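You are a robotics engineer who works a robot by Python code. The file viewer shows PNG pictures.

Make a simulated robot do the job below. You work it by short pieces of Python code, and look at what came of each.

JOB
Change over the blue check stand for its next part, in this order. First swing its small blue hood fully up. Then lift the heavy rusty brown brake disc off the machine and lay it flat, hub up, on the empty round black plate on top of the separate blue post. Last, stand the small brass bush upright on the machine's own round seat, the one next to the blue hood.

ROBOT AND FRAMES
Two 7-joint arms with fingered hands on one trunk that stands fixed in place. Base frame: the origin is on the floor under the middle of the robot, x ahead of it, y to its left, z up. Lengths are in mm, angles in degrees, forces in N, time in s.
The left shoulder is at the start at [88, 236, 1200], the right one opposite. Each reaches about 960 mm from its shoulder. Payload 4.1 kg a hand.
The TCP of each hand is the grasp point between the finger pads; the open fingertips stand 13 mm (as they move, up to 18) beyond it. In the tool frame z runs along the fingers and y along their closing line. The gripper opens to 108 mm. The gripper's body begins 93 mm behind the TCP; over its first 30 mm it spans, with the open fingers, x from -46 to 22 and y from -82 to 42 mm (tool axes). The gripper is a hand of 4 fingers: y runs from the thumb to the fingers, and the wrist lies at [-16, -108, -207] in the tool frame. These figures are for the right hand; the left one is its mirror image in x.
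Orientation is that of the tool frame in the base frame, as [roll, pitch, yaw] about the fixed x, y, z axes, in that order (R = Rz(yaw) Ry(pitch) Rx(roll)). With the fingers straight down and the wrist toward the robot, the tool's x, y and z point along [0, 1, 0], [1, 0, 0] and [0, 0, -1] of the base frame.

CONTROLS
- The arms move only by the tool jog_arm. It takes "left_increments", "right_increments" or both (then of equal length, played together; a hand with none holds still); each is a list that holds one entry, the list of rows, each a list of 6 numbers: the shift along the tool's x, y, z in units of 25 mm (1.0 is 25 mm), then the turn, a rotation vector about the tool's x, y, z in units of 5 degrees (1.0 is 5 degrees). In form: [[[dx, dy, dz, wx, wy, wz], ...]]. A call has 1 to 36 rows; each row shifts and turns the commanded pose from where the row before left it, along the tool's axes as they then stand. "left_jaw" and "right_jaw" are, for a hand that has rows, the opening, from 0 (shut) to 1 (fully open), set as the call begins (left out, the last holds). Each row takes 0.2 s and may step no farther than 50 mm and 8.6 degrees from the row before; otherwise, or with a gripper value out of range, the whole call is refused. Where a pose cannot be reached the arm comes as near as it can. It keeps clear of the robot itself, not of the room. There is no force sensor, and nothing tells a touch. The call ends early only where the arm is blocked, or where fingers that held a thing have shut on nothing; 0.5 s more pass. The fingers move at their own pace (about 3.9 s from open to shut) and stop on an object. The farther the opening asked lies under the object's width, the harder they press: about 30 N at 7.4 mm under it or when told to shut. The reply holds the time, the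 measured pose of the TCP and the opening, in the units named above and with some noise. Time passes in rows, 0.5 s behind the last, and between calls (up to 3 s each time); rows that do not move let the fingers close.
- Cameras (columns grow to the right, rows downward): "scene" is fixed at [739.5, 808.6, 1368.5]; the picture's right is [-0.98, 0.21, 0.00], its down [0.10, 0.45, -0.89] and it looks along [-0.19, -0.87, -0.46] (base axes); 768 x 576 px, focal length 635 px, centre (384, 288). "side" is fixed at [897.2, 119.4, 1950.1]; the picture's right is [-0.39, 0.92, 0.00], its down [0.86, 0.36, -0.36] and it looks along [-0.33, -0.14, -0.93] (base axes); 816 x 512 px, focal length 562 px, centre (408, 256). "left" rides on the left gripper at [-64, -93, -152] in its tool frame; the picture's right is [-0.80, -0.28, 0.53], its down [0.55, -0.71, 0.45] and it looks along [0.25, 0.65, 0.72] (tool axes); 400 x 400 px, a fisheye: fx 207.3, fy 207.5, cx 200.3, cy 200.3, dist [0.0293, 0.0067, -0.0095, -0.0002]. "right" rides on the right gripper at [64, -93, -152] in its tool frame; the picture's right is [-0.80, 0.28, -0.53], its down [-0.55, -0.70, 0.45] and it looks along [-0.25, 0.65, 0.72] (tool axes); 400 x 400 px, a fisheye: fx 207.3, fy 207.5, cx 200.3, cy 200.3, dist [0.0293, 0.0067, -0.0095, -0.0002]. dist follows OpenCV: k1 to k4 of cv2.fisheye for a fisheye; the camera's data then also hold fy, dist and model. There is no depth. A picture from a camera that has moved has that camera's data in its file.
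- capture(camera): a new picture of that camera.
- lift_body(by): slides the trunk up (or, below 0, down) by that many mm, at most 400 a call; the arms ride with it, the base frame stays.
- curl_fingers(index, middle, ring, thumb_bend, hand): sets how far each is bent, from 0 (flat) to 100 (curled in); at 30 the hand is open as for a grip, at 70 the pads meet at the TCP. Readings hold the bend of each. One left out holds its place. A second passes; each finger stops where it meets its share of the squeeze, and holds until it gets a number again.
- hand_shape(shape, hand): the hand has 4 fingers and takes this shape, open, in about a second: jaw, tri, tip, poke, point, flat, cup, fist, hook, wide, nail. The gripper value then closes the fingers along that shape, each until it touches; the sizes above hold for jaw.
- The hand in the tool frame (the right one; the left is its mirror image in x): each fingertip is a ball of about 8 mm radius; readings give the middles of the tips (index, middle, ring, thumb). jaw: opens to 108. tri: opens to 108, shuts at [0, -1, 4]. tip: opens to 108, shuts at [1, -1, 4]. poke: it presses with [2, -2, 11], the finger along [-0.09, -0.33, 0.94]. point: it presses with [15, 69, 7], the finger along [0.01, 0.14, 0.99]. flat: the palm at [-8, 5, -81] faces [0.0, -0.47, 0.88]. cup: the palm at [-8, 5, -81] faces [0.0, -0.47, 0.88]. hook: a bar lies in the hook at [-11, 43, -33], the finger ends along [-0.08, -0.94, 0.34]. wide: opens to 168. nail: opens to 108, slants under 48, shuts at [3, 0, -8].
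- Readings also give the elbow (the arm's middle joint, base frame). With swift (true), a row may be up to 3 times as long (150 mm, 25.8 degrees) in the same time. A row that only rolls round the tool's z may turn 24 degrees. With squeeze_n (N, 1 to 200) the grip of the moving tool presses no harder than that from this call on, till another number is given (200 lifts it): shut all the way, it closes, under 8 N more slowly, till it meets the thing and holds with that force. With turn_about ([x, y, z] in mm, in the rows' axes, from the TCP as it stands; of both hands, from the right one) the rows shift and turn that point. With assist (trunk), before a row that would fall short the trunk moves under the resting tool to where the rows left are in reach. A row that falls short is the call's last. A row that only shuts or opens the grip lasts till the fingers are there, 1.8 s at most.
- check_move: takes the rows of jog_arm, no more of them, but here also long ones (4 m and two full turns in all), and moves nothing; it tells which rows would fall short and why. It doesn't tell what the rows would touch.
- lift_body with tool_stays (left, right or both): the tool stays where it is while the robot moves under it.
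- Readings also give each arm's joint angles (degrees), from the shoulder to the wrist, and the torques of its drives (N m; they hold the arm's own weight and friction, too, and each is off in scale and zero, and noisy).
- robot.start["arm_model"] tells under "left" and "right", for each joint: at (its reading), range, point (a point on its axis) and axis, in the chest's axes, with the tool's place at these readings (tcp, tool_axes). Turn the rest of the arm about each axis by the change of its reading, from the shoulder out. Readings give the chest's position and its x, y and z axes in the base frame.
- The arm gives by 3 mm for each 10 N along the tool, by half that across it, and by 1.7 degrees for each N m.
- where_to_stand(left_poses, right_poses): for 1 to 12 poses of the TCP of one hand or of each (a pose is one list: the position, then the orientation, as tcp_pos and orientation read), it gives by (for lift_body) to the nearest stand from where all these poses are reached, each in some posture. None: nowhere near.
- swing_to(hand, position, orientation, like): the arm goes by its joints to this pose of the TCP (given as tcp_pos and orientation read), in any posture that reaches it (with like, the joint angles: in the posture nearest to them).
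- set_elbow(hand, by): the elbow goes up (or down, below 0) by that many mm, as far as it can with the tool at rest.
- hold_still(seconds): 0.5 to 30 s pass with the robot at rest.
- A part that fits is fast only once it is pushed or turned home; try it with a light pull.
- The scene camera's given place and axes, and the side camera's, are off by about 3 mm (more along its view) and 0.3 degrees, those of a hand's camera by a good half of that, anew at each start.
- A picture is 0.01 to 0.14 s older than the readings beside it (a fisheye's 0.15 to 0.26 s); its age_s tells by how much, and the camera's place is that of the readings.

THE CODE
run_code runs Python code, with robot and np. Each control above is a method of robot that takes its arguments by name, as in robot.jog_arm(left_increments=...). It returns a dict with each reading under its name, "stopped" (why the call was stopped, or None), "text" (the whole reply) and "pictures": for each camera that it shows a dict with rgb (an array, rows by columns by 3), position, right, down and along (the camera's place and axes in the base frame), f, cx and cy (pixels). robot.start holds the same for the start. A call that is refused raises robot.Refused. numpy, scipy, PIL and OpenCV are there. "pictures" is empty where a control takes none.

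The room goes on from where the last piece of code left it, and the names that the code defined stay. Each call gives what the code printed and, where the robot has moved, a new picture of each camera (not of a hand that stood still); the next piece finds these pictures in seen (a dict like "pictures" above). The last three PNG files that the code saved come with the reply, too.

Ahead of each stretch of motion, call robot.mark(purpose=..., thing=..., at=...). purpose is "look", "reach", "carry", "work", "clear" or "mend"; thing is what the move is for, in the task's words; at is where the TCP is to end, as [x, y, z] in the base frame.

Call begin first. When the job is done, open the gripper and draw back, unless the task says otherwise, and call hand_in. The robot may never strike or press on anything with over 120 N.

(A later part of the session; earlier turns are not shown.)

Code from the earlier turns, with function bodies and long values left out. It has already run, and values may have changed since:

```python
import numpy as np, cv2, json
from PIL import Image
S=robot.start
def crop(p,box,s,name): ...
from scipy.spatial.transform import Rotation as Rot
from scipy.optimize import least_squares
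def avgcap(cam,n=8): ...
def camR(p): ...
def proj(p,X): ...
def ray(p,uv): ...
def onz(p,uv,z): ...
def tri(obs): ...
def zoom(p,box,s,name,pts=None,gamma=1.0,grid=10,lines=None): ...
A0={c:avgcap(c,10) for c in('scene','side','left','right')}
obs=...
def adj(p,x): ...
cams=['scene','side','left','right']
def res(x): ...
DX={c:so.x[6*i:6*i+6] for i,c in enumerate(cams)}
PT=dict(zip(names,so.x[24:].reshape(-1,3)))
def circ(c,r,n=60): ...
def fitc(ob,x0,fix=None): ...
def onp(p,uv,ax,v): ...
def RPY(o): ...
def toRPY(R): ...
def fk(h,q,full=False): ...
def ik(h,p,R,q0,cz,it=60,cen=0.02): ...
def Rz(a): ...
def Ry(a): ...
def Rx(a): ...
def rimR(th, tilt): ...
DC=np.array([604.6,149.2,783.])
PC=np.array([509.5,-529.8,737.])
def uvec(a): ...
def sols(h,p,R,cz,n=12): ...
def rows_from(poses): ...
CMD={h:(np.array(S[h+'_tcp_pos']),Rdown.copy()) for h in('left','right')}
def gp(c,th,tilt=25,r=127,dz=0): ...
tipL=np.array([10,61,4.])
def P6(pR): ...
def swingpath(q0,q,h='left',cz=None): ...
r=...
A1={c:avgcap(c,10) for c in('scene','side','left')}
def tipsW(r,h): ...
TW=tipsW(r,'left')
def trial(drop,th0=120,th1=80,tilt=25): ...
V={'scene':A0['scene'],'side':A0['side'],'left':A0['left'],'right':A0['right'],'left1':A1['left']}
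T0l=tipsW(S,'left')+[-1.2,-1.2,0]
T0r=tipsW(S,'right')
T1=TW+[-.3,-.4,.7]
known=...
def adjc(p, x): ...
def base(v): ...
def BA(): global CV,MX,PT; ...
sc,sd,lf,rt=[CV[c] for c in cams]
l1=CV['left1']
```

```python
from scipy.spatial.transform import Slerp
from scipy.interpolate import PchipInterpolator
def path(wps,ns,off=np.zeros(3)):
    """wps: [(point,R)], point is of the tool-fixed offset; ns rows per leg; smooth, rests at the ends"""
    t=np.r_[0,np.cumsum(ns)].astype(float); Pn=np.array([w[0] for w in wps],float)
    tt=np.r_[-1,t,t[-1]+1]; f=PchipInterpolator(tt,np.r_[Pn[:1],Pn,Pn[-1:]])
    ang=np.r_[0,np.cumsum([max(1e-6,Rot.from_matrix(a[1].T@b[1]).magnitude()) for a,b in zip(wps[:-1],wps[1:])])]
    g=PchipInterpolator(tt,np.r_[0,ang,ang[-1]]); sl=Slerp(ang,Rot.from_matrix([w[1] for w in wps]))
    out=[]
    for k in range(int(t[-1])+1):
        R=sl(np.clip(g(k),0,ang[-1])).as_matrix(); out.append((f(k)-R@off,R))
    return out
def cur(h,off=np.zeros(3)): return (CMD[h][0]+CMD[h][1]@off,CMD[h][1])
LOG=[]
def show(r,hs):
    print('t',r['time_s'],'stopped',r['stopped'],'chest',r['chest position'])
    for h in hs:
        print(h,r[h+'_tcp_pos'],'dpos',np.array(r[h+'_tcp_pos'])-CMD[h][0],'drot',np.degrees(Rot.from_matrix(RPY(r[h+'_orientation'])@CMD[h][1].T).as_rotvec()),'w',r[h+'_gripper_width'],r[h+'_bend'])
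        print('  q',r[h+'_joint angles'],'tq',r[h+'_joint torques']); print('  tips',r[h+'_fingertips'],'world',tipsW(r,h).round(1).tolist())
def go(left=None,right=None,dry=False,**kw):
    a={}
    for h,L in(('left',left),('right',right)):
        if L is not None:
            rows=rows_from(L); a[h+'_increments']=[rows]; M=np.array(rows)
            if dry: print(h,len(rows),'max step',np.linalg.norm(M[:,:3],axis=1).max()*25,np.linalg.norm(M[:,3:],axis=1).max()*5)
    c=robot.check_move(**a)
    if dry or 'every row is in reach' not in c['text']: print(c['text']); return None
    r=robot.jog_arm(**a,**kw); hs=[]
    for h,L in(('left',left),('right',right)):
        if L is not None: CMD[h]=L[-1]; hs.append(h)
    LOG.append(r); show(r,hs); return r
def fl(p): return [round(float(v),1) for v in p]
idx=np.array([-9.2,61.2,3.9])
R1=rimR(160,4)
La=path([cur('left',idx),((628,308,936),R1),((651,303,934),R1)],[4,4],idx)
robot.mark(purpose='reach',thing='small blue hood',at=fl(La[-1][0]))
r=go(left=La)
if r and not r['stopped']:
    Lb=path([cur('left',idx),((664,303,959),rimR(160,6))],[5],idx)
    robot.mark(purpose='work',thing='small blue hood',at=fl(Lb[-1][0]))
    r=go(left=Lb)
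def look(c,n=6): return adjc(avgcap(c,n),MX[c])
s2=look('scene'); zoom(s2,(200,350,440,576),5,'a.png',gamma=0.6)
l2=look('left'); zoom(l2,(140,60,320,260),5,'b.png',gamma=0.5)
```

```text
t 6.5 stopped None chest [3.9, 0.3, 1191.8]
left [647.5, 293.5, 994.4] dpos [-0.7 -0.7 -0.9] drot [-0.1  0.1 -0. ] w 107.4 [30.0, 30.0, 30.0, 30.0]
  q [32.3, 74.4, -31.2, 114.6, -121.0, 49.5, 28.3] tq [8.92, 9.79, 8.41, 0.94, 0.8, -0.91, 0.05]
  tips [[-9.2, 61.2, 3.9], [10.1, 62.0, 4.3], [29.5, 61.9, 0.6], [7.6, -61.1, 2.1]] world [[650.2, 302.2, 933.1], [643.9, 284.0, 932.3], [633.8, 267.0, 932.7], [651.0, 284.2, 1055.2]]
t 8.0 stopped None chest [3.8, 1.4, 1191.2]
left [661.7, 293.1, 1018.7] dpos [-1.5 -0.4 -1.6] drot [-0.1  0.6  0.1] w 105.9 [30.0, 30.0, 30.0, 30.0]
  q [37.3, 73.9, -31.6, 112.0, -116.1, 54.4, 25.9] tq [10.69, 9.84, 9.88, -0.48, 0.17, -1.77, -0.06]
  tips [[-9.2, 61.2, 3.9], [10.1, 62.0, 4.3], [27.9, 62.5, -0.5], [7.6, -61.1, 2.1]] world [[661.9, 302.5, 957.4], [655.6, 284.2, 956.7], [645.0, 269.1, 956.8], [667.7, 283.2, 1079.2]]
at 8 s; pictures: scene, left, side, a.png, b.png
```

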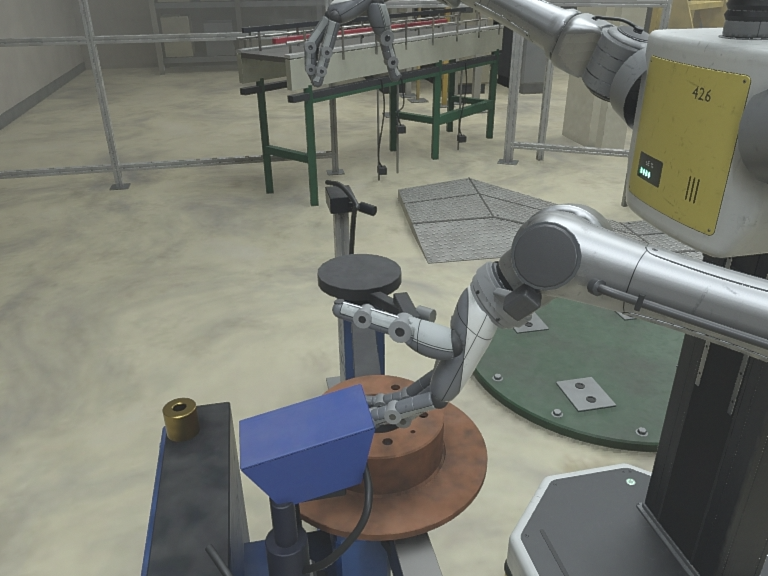

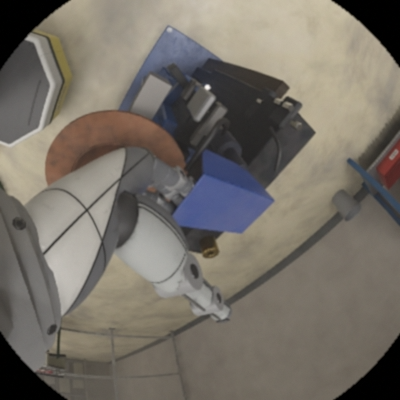

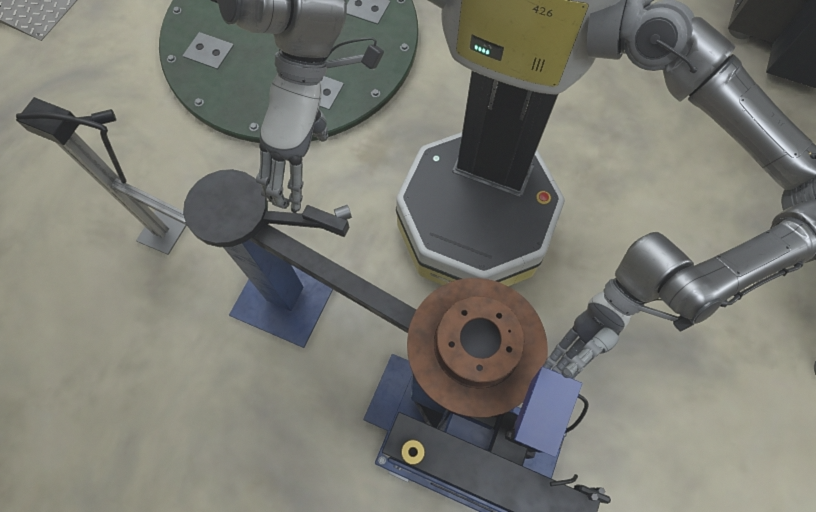

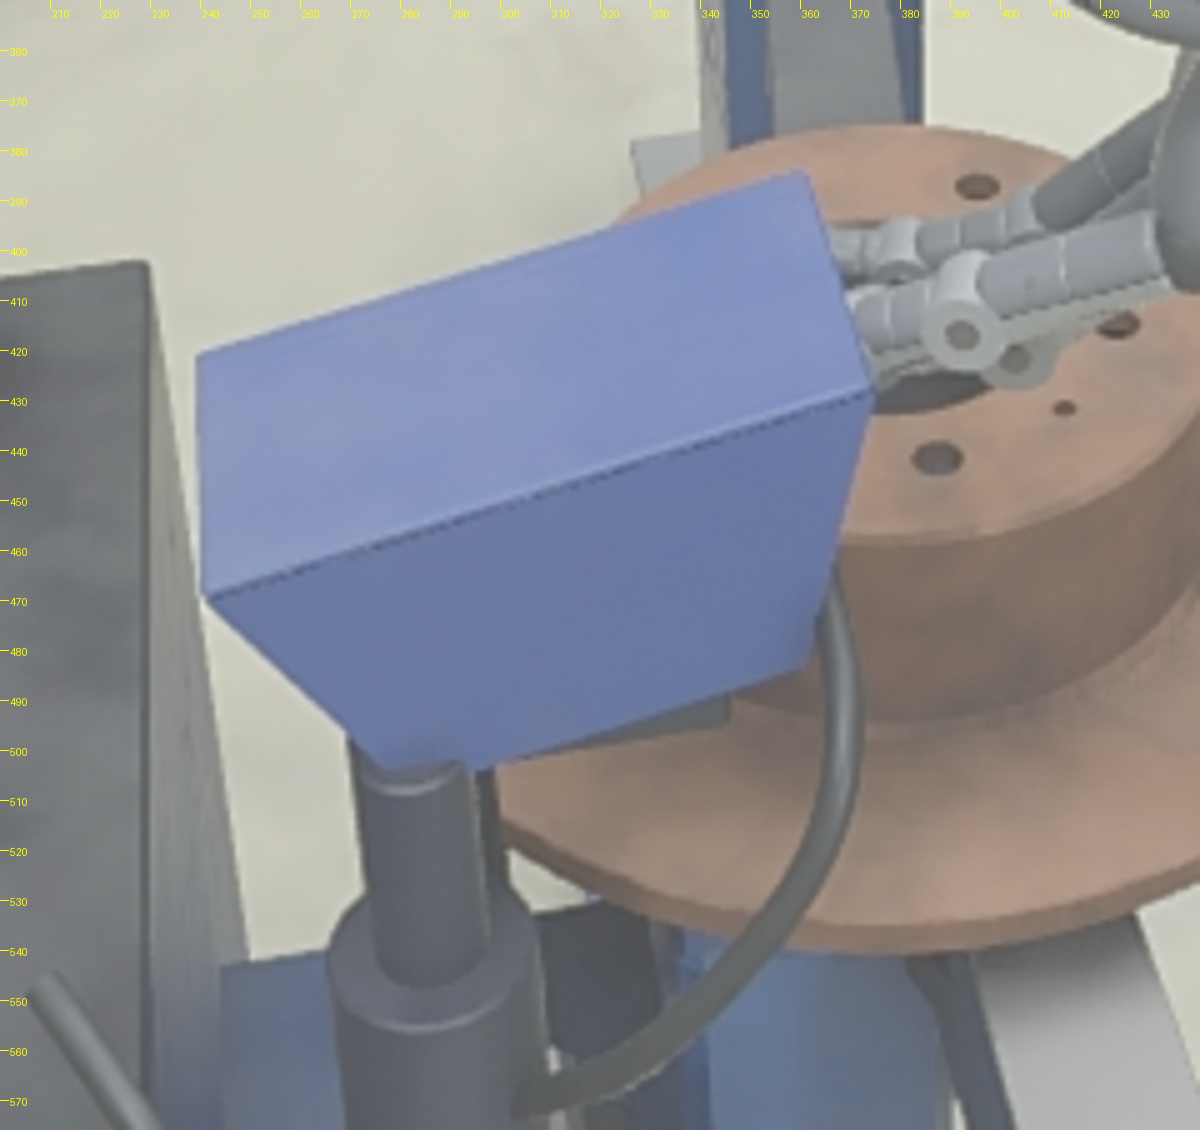

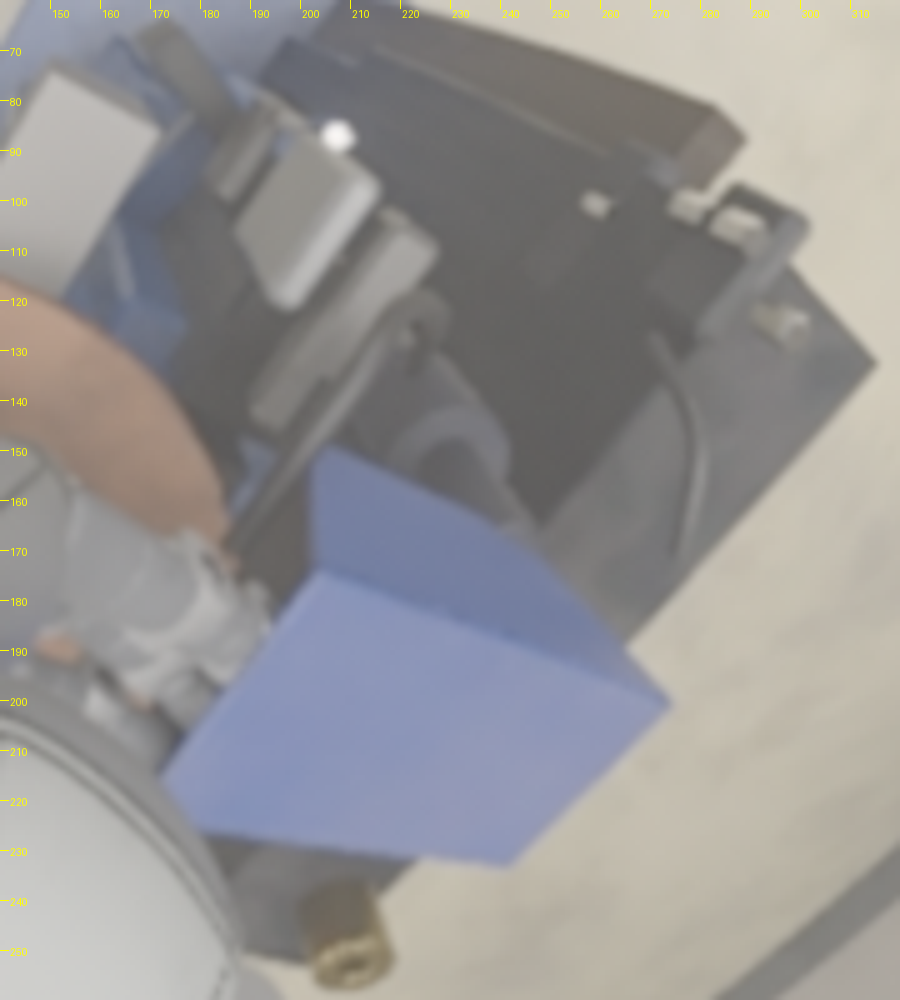

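```python
c0=np.array([onp(sc,uv,1,y)[[0,2]] for uv,y in[((241,469),333),((377.5,447.5),333),((352,501),333),((240,421),260.5),((364,403),260.5)]])
def hoodfit(p,pts):
    ii=[i for i,u in enumerate(pts) if u is not None]; ys=[333,333,333,260.5,260.5]
    c1=np.array([onp(p,pts[i],1,ys[i])[[0,2]] for i in ii]); a=c0[ii]-c0[ii].mean(0); b=c1-c1.mean(0)
    th=np.arctan2((a[:,0]*b[:,1]-a[:,1]*b[:,0]).sum(),(a*b).sum()); R=np.array([[np.cos(th),-np.sin(th)],[np.sin(th),np.cos(th)]])
    return -np.degrees(th),np.linalg.solve(np.eye(2)-R,c1.mean(0)-R@c0[ii].mean(0))
print(hoodfit(s2,[(240.3,469),(375,427),(361.5,483),(239.3,421),(361,383.8)]))
HG=np.array([772.5,943.])
def hp(a,y=308,rad=113,low=7.0):
    a=np.radians(a); u=np.array([-np.cos(a),np.sin(a)]); n=np.array([np.sin(a),np.cos(a)])
    q=HG+rad*u-low*n; return np.array([q[0],y,q[1]])
print(hp(9))
w=[cur('left',idx)]+[(hp(a,y),rimR(th,ti)) for a,y,th,ti in[(20,307,163,6),(31,309,166,6),(42,310,168,6),(52,310,169,6),(61,310,170,6)]]
L=path(w,[3,2,2,2,4],idx)
robot.mark(purpose='work',thing='small blue hood',at=fl(L[-1][0]))
r=go(left=L)
def hoodlines(a):
    a=np.radians(a); R=np.array([[np.cos(a),np.sin(a)],[-np.sin(a),np.cos(a)]])
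    pr=np.array([c0[0],c0[1],c0[2],[751,883],c0[0]]); q=(pr-HG)@R.T+HG
    return np.r_[np.c_[q[:,0],np.full(5,333),q[:,1]],np.c_[q[:,0],np.full(5,260.5),q[:,1]]]
s2=look('scene'); zoom(s2,(170,250,400,500),4,'a.png',gamma=0.6,pts=hoodlines(61))
```

```text
(np.float64(11.23339127132264), array([775.3, 945.9]))
[659.8 308.  953.8]
t 11.1 stopped None chest [4.2, 1.1, 1191.2]
left [711.4, 300.4, 1099.7] dpos [-1.1 -0.1 -0. ] drot [-0.2  0.  -0.2] w 105.4 [30.0, 30.0, 30.0, 31.0]
  q [50.3, 69.4, -30.8, 105.9, -118.3, 68.3, 33.4] tq [11.78, 8.79, 9.28, -0.17, 0.11, -1.5, -0.02]
  tips [[-8.7, 60.7, 4.7], [10.1, 62.0, 4.3], [27.6, 62.5, -0.3], [7.6, -61.1, 2.1]] world [[711.3, 309.0, 1038.8], [707.4, 290.6, 1037.6], [699.8, 274.2, 1037.7], [718.4, 291.6, 1160.3]]
at 11 s; pictures: scene, left, side, a.png
```

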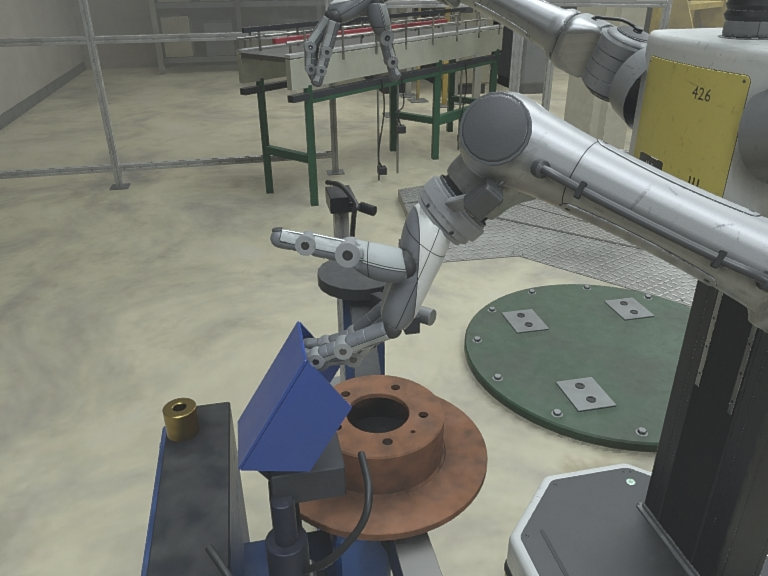

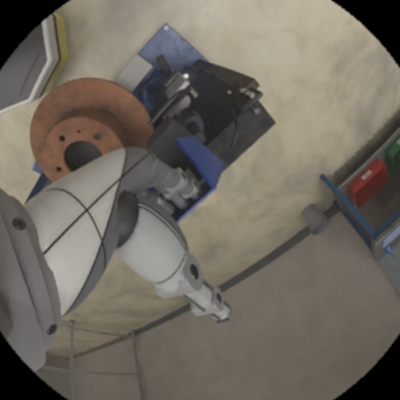

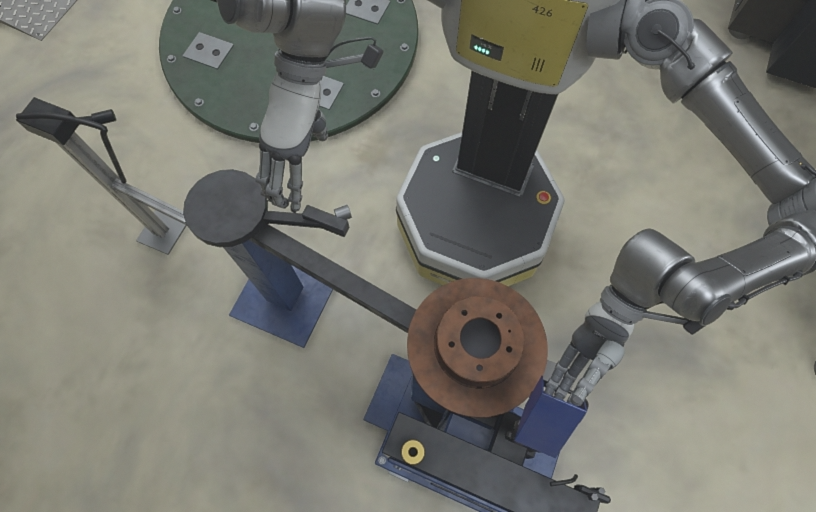

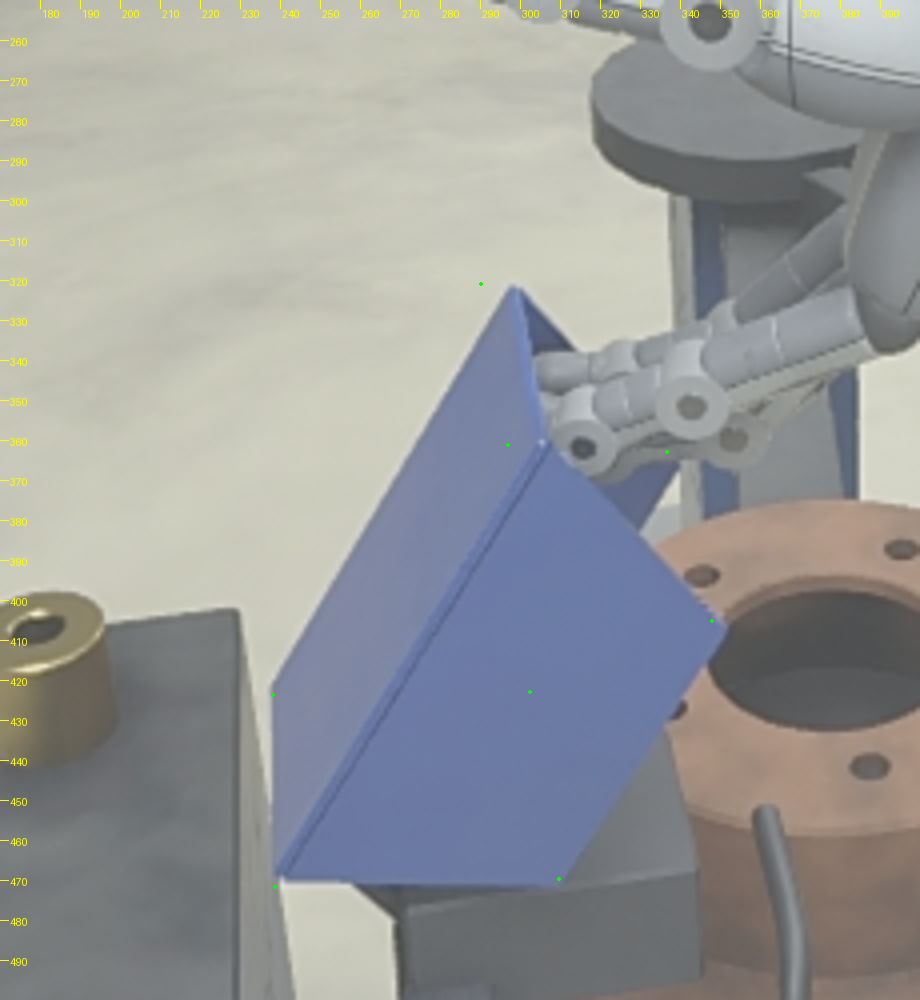

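```python
a_,HG=hoodfit(s2,[(238.5,468.5),(305.3,360),(352,407),(237.8,420.5),(298,321.3)]); print(a_,HG)
def hoodangle(p,lo=40,hi=125):
    a=p['fl'] if 'fl' in p else p['rgb'].astype(float)
    m=((a[...,2]-a[...,0]>22)&(a[...,2]>45)).astype(np.uint8)[280:500,120:380]
    m=cv2.resize(m,None,fx=4,fy=4,interpolation=cv2.INTER_NEAREST); best=[]
    for an in np.arange(lo,hi,.25):
        uv=(proj(p,hoodlines(an))-[120,280])*4; k=np.zeros_like(m)
        cv2.fillPoly(k,[np.round(uv[:4]).astype(np.int32)],1); cv2.fillPoly(k,[np.round(uv[[0,1,6,5]]).astype(np.int32)],1)
        best.append((int((k&m).sum())-3*int((k&(1-m)).sum()),an))
    return max(best)[1]
print(hoodangle(s2))
def fang(r):
    t=tipsW(r,'left')[0]; d=t[[0,2]]-HG; return np.degrees(np.arctan2(d[1],-d[0])),np.linalg.norm(d)
print(fang(r))
```

```text
57.28372722506528 [775.9 945. ]
56.5
(np.float64(55.40731722526803), np.float64(113.94071062178708))
at 11 s; pictures: none, as the robot has not moved
```

```python
robot.mark(purpose='work',thing='small blue hood',at=fl(hp(90,310,113,0)-rimR(170,6)@idx))
for a in (63.5,70.5,77,83.5,90.5):
    L=path([cur('left',idx),(hp(a,311,113,0),rimR(170,6))],[3],idx)
    r=go(left=L)
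    s2=look('scene',3); ha=hoodangle(s2); print('>>> cmd',a,'finger',fang(r),'hood',ha)
    dev=(np.array(r['left_tcp_pos'])-CMD['left'][0])[0]
    if r['stopped'] or ha<a-0.9 or dev<-3.5: break
zoom(s2,(150,250,400,500),4,'a.png',gamma=0.6,pts=hoodlines(ha))
```

```text
t 12.2 stopped None chest [2.7, 0.7, 1190.6]
left [720.1, 301.4, 1105.8] dpos [-6.3 -0.1 -1.6] drot [ 0.1  1.5 -0. ] w 105.7 [27.0, 29.0, 30.0, 31.0]
  q [52.6, 68.2, -31.5, 102.8, -116.9, 70.1, 31.4] tq [14.55, 8.89, 11.3, -3.17, -2.48, -3.64, -0.34]
  tips [[-6.9, 64.5, 2.1], [9.5, 64.1, 4.5], [27.6, 62.5, -0.3], [7.6, -61.1, 2.1]] world [[715.0, 309.1, 1041.6], [714.6, 292.5, 1041.7], [706.9, 275.5, 1044.0], [728.7, 292.4, 1166.1]]
>>> cmd 63.5 finger (np.float64(57.74292650400539), np.float64(114.15882463110414)) hood 58.5
at 12 s; pictures: scene, left, side, a.png
```

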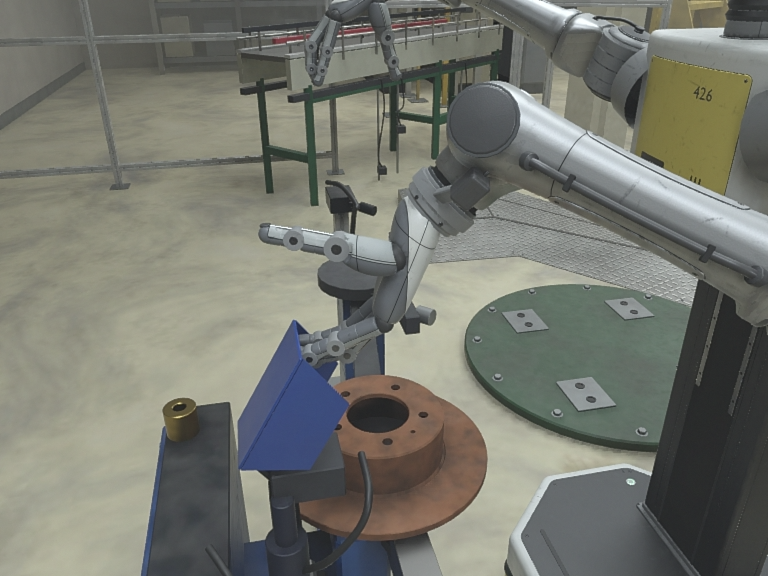

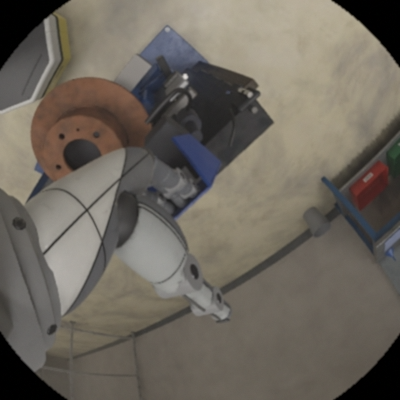

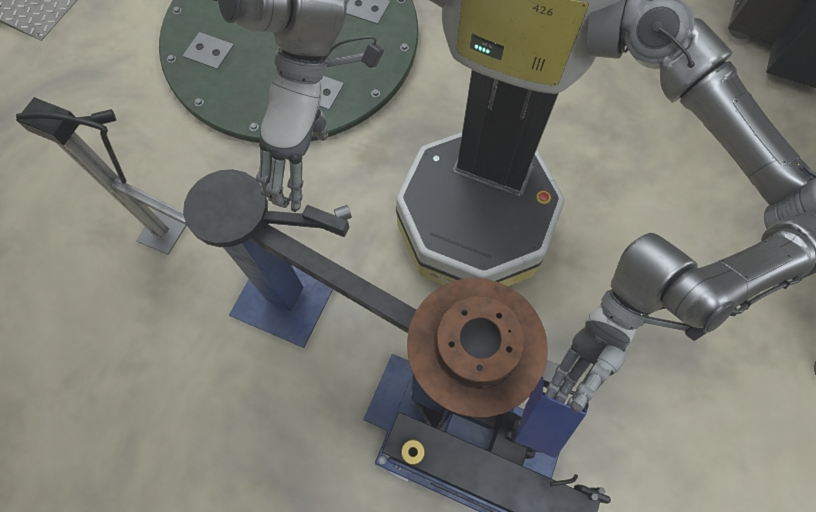

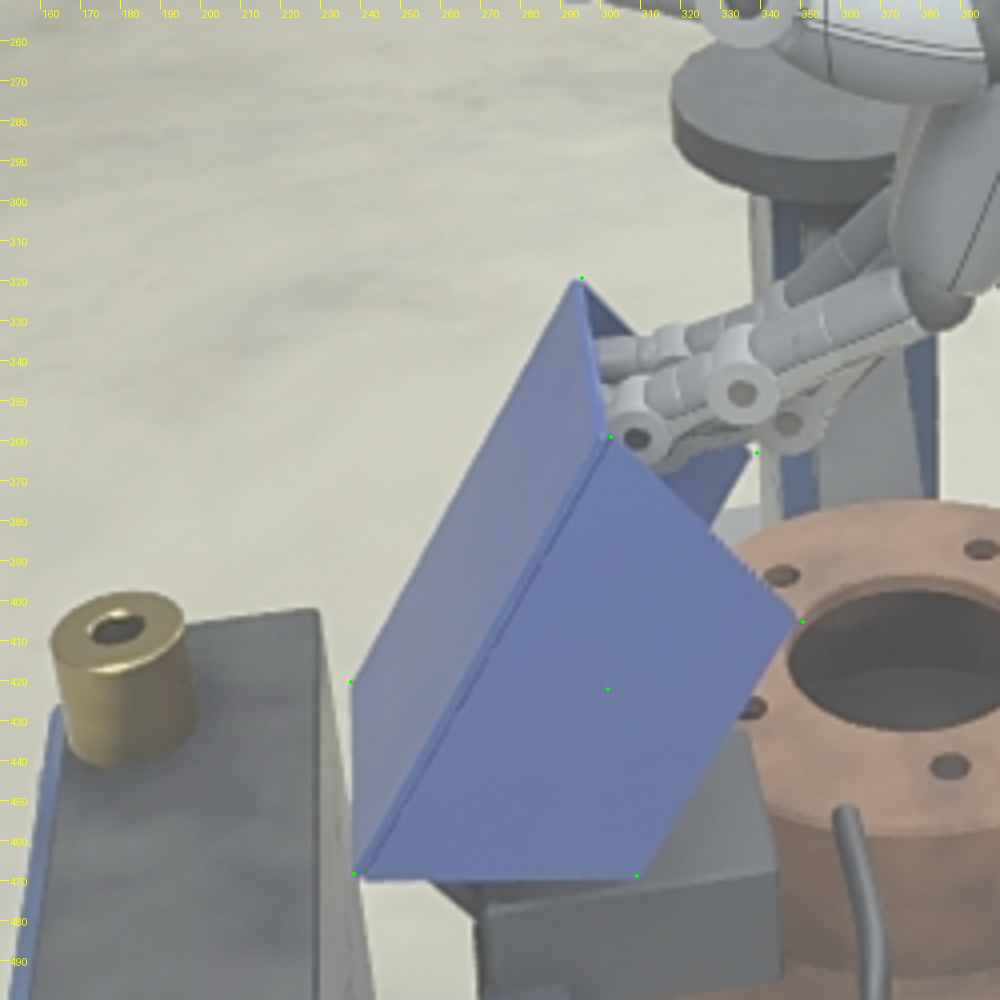

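```python
print(hoodfit(s2,[(238.3,468.5),(300.7,358.5),(349.5,404),(237.6,420.5),(293.8,319.8)]))
DC=np.array([604.7,149.3,778.]); PC=np.array([510.2,-534.,729.6]); TILT=22; XO=13.
def grip(h,c,th,r=121,dz=0,roll=0):
    t=th if h=='left' else th+180
    R=rimR(t,TILT); p=r*uvec(t)-R[:,0]*(XO if h=='left' else -XO)
    Q=Rot.from_rotvec(np.radians(roll)*uvec(th)).as_matrix()
    return (np.array(c)+Q@p+[0,0,dz],Q@R)
L=path([cur('left',idx),((690,311,1036),rimR(170,6))],[3],idx)
robot.mark(purpose='clear',thing='small blue hood',at=fl(L[-1][0]))
r=go(left=L)
s2=look('scene',3); ha=hoodangle(s2); print('hood',ha)
if ha>57.4:
    DROP=220
    gl=grip('left',DC,124,172,DROP); gr=grip('right',DC,124,172,DROP)
    Ll=path([cur('left'),((620,303,1085),rimR(166,8)),gl],[6,12])
    Lr=path([cur('right'),gr],[18])
    robot.mark(purpose='reach',thing='heavy rusty brown brake disc',at=fl(grip('left',DC,124)[0]))
    go(left=Ll,right=Lr,dry=True)
    r=go(left=Ll,right=Lr,left_jaw=0.38,right_jaw=0.38)
    print('hood',hoodangle(look('scene',3)))
```

```text
(np.float64(59.21081040224296), array([776. , 944.9]))
t 13.3 stopped None chest [3.8, 0.7, 1191.2]
left [691.4, 301.7, 1096.4] dpos [ 0.5  0.2 -0.9] drot [ 0.1 -0.1 -0. ] w 104.7 [31.0, 30.0, 30.0, 31.0]
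  q [48.4, 71.4, -29.9, 110.0, -118.6, 68.6, 35.8] tq [10.72, 8.64, 8.32, -0.5, 0.69, -0.9, 0.0]
  tips [[-8.3, 60.2, 3.6], [10.3, 61.1, 5.1], [27.6, 62.5, -0.3], [7.6, -61.1, 2.1]] world [[690.3, 310.4, 1036.2], [688.4, 291.9, 1035.1], [680.0, 275.8, 1034.2], [698.3, 292.7, 1156.9]]
hood 58.5
left 18 max step 15.883388266723566 5.237815959255002
right 18 max step 27.488008681858382 7.1282030957300835
every row is in reach
left fingertips at the last pose, as now bent (base frame): [[516.0, 320.0, 940.0], [501.0, 309.0, 939.0], [483.0, 303.0, 940.0], [528.0, 275.0, 1054.0]]
right fingertips at the last pose, as now bent (base frame): [[729.0, 2.0, 941.0], [713.0, -9.0, 940.0], [700.0, -22.0, 942.0], [691.0, 29.0, 1055.0]]
t 18.3 stopped None chest [5.2, 1.2, 1191.6]
left [518.9, 299.8, 998.2] dpos [-0.4  0.6  0.2] drot [-0.2  0.3  0.3] w 41.7 [55.0, 55.0, 55.0, 54.0]
  q [21.8, 89.1, -26.3, 115.2, -77.5, 56.9, -28.9] tq [6.07, 11.75, 8.21, -0.51, 1.66, -0.73, 0.03]
  tips [[-8.3, 28.3, 4.3], [10.1, 27.9, 3.6], [27.1, 28.8, 0.1], [2.1, -29.8, 3.3]] world [[521.9, 309.8, 970.3], [506.4, 299.9, 971.1], [490.3, 293.3, 971.6], [525.3, 287.0, 1024.6]]
right [710.3, 13.3, 999.8] dpos [-1.4 -0.7  1.8] drot [-0.  -0.1 -0. ] w 41.5 [55.0, 55.0, 54.0, 54.0]
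  q [81.9, 23.5, -68.5, 28.2, -66.0, 93.9, -104.3] tq [28.1, 7.54, 6.94, 1.28, 1.71, -0.03, 0.06]
  tips [[7.9, 28.1, 4.5], [-10.0, 27.9, 3.6], [-27.4, 29.3, -0.3], [-1.9, -29.9, 3.2]] world [[720.5, 12.4, 972.1], [706.1, 1.8, 972.6], [693.9, -11.4, 972.7], [700.7, 24.0, 1026.3]]
hood 58.5
at 18 s; pictures: scene, right, left, side
```

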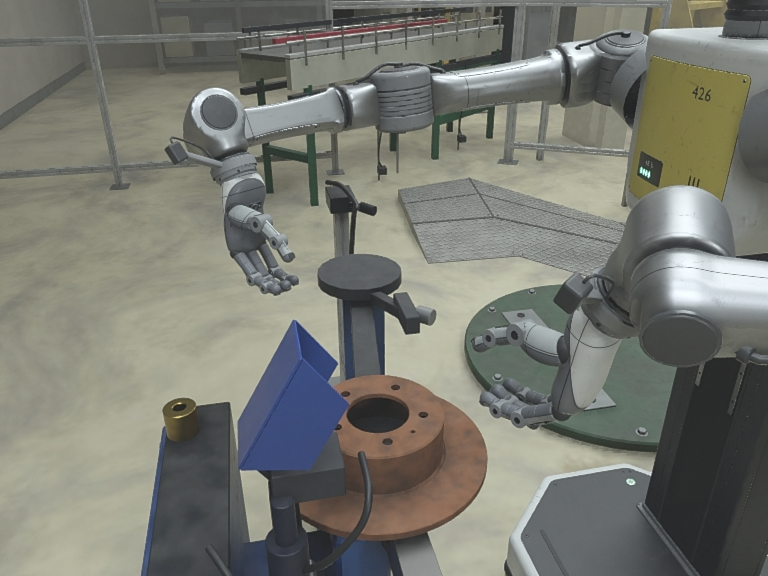

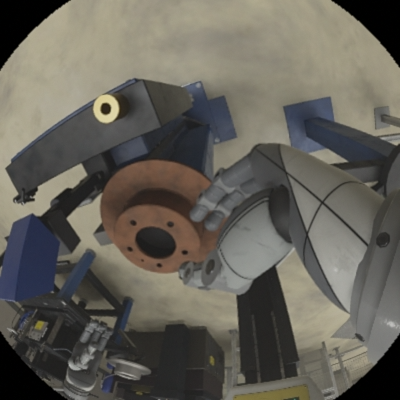

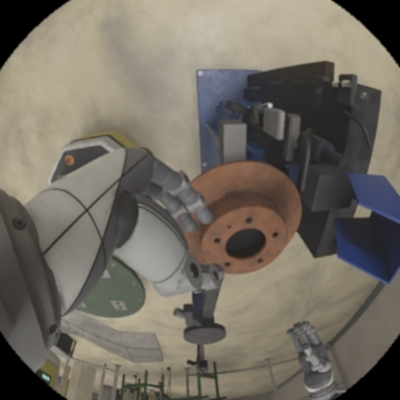

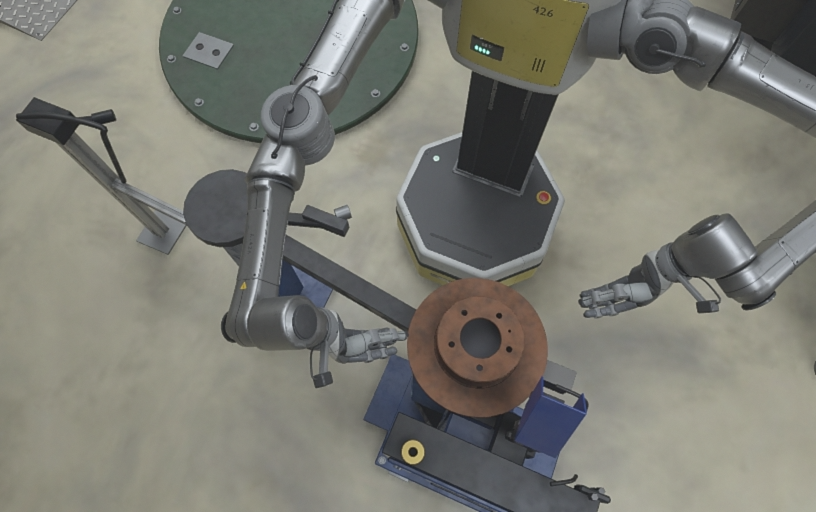

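```python
A2={c:avgcap(c,10) for c in cams}; B2={c:adjc(A2[c],MX[c]) for c in cams}
rim=circ([604.6,149.3,783],147.3,37)
def handpts(h,pose):
    s=-1 if h=='left' else 1
    T=np.array([[8*s,28,4],[-10*s,28,4],[-27*s,29,0],[12*s,42,-42],[-10*s,50,-42],[-32*s,44,-45]])
    return pose[0]+T@pose[1].T
zoom(B2['right'],(80,70,260,280),5,'a.png',gamma=0.5,pts=np.r_[rim,handpts('right',grip('right',DC,124)),[PT['bush']]])
zoom(B2['left'],(170,90,350,290),5,'b.png',gamma=0.5,pts=np.r_[rim,handpts('left',grip('left',DC,124))])
zoom(sd,(380,340,500,450),9,'c.png',gamma=0.5,pts=handpts('right',grip('right',DC,124)))
```

```text
at 18 s; pictures: a.png, b.png, c.png
```

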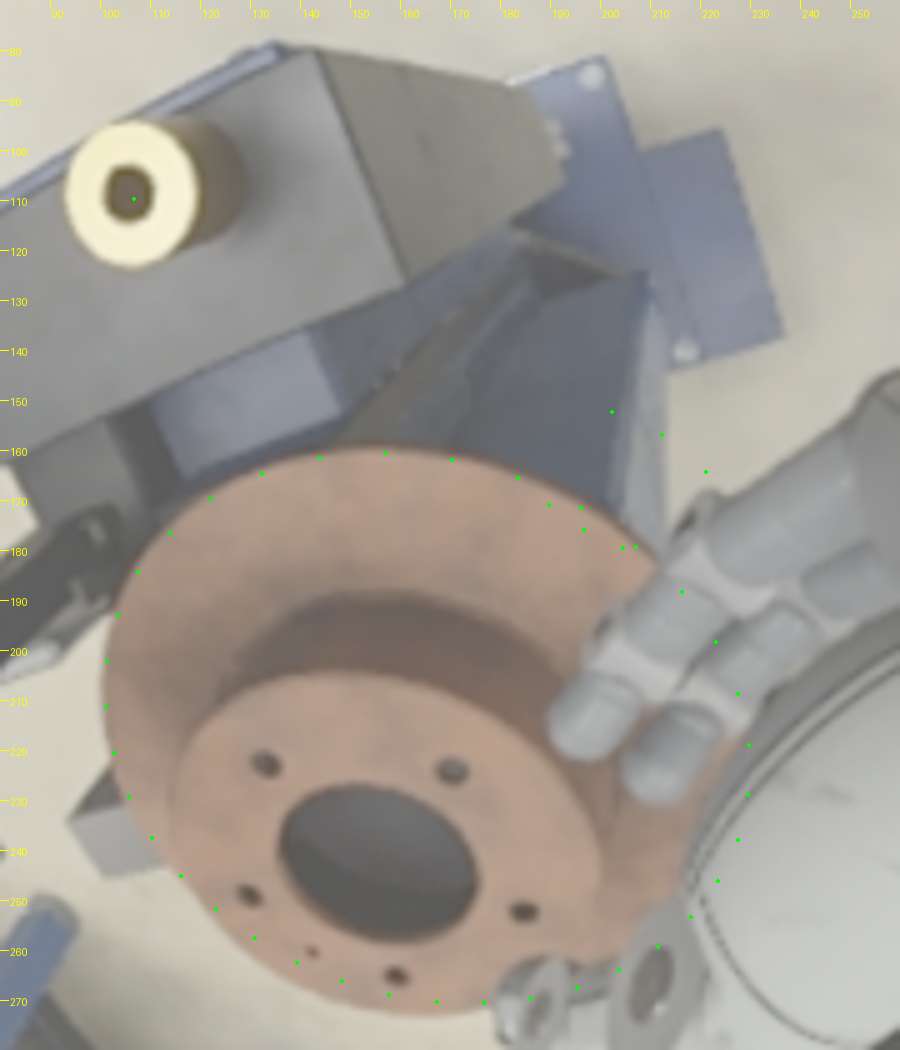

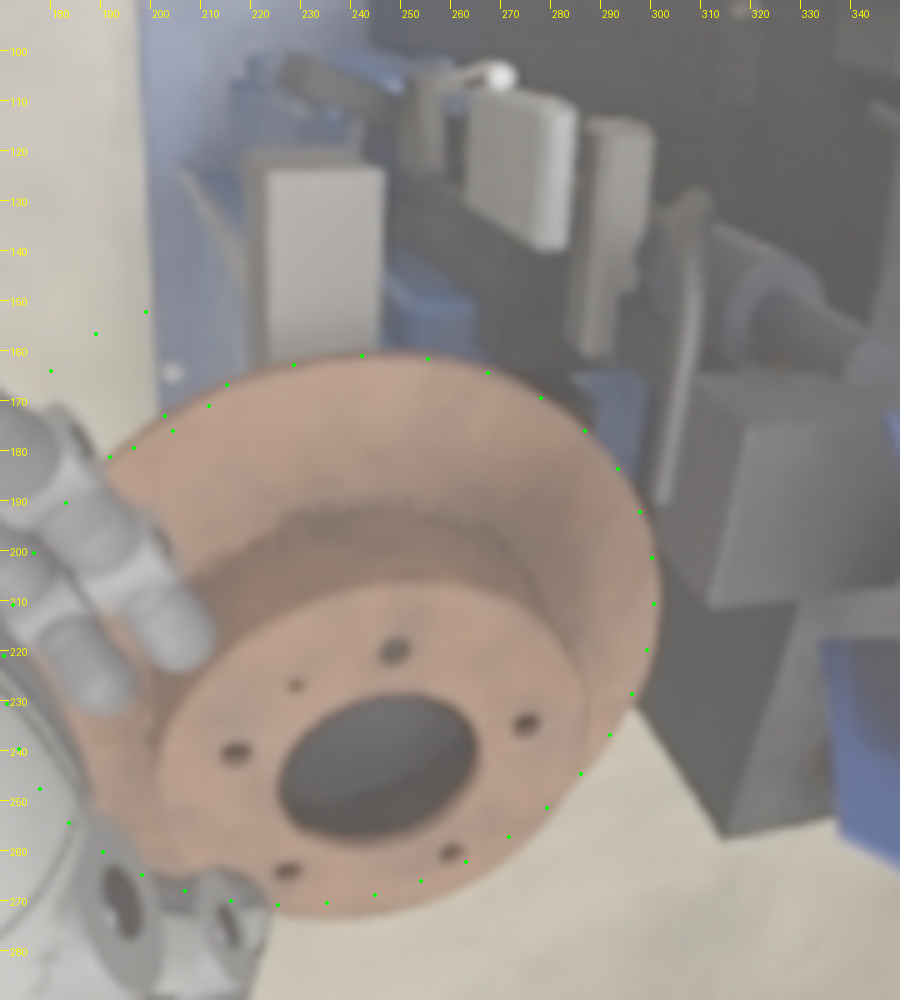

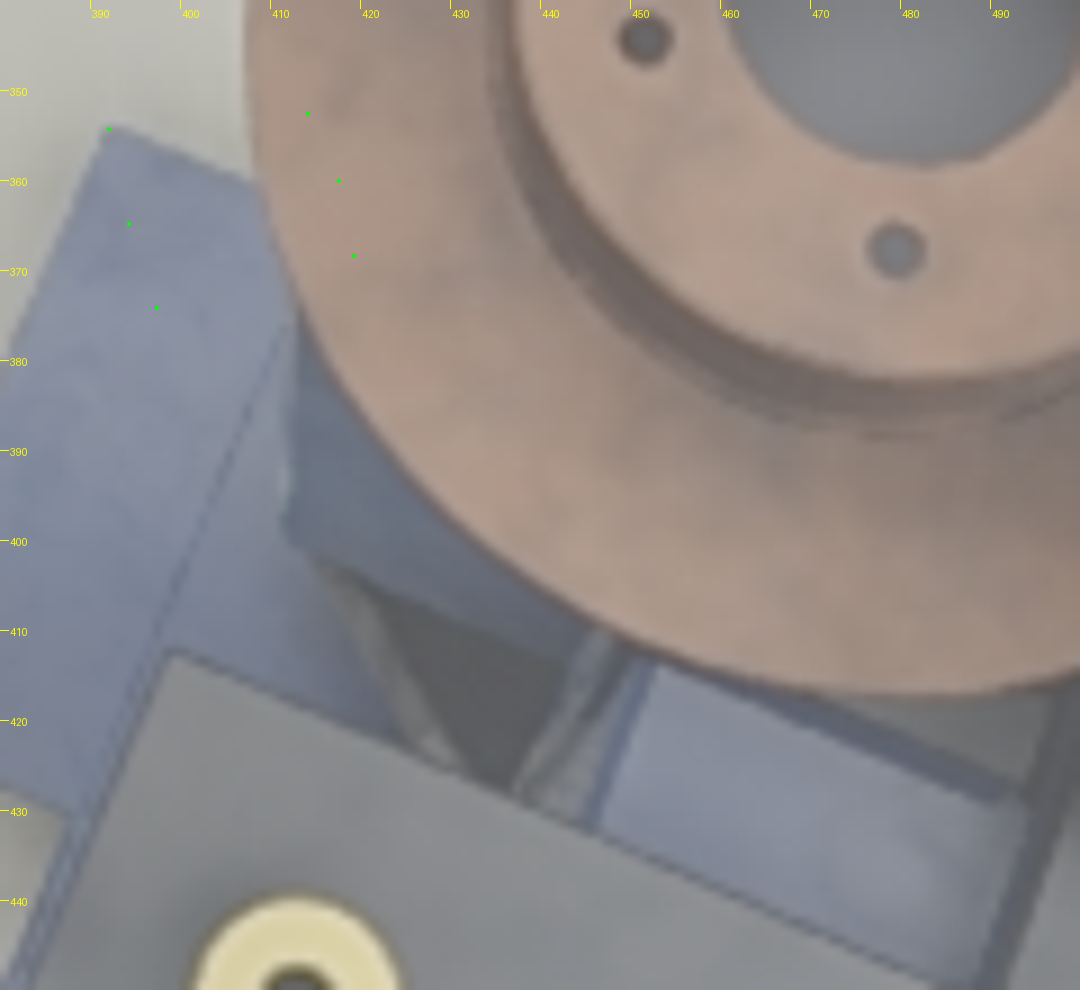

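```python
r2=r
V['right2']=A2['right']; V['left2']=A2['left']
for n,uv in dict(h5=(133.3,222.8),h1=(170.5,224.2),h2=(184.8,252.3),h3=(159.2,265.1),hs=(142.4,260.4),h4=(130,249),bush=(105.8,108.7),bk1=(161.5,126.7),bk2=(143,79.7)).items(): obs[n]['right2']=uv
for n,uv in dict(h4=(249,220.3),hs=(229.2,227),h3=(217.3,240.6),h2=(227.6,264.3),h1=(260.3,260.6),h5=(275.3,234.8),bk1=(314.5,258),g1=(223.5,124),g2=(247,123.8)).items(): obs[n]['left2']=uv
obs['col']=dict(side=(411.5,399.5),right2=(209.5,124))
obs['pl']=dict(side=(392,353.7),right2=(237.3,137),right=(95.8,256.5))
obs['bolt']=dict(side=(382,460.3),right2=(198.3,85.2),right=(88.7,235.6))
BA()
sc,sd,lf,rt=[CV[c] for c in cams]
print(np.mean([PT['h%d'%i] for i in range(1,6)],0))
print('rim',fitc([(sd,(407.2,345)),(sd,(547.7,351)),(sd,(477,277.6)),(sd,(481,417.2)),(sc,(487.5,460)),(sc,(378,534.6)),(sc,(460,409)),(sc,(300,409)),(lf,(353,186.5)),(lf,(352,290)),(lf,(300.5,238)),(rt,(71.5,208)),(rt,(21,260))],[604.7,149.2,790,145]))
print('plate',fitc([(sd,(183.6,212)),(sd,(230,169)),(sd,(222,243)),(sd,(265.3,205)),(sc,(317.8,272)),(sc,(401.2,272)),(sc,(360,253.8)),(sc,(360,289.7)),(rt,(198,317.6)),(rt,(222.3,344)),(rt,(195,373)),(rt,(171.7,346))],[510,-530,730,95]))
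s2=look('scene'); zoom(s2,(215,190,325,310),8,'a.png',pts=tipsW(r2,'right')); zoom(s2,(460,310,590,440),7,'b.png',pts=tipsW(r2,'left'))
```

```text
[[ 4.2 -3.  -2.  -0.1  0.1 -0.3]
 [-1.6 -2.1 -1.4  0.   0.1  0. ]
 [ 1.1  0.1  2.4  0.1  0.3  0. ]
 [-1.4  1.7  2.9  0.1 -0.1  0.1]
 [ 0.3 -0.  -0.7  0.  -0.  -0. ]
 [-0.8  0.1  0.  -0.   0.   0.1]
 [ 0.   0.4  0.7 -0.2  0.   0. ]
 [-0.2  0.3 -0.7 -0.   0.   0. ]
 [-0.2  0.  -0.3  0.   0.  -0. ]] 98.37349258611837
h1 [640.8 100.6 845.3] 0.1
h2 [570.3 100.5 845.3] 0.2
h3 [548.4 167.9 845.5] 0.1
hs [570.  197.9 845.7] 0.2
h4 [605.5 209.1 845.4] 0.3
h5 [662.7 168.2 845.3] 0.2
bush [858.  108.9 864.3] 0.9
bk1 [800.1  55.  823.1] 0.7
bk2 [879.9  55.2 822.1] 0.4
hXy [774.7 261.1 947.6] 0.5
hxy [642.3 260.1 948.3] 0.2
hxY [641.9 332.5 947.6] 0.4
hXY [774.3 333.  947. ] 1.2
a1 [ 445.  -335.4  760.4] 0.4
a2 [ 473.3 -333.9  762.2] 0.4
fb [ 660.  -685.3   -5.9] 0.2
fp [  545.2 -1150.2    -0.8] 0.1
cb [  514.  -1017.2   744.5] 0.1
g1 [572.9 363.1 761.8] 1.2
g2 [617.7 361.9 758.2] 0.1
col [676.9  33.2  16.2] 0.0
pl [657.6 -62.  498.4] 10.8
bolt [891.2  21.2  18.2] 0.3
[[0.4, 0.1], [0.3, 0.1], [0.3, -1.5], [1.3, 0.7], [0.3, 0.6], [0.3, 0.0], [-0.3, -0.4], [0.7, 0.3], [-0.3, 0.6], [0.3, 1.0], [-0.5, -0.9], [0.3, -0.5], [-0.2, -0.4]]
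[605.5 149.3 845.4]
rim (array([605.3, 149.4, 783.1, 147.5]), array([-0.1, -0.1,  0.3,  0.3, -0. , -0.3,  0.2, -0.7, -0.1, -0.3,  0.5,  0.3,  0. ]))
plate (array([ 511.3, -533.2,  725. ,   99.1]), array([-0.1,  0.2,  0.3, -0.2, -0.3, -0. , -0.1, -0.1,  0.1,  0.2, -0.2,  0.2]))
at 18 s; pictures: a.png, b.png
```

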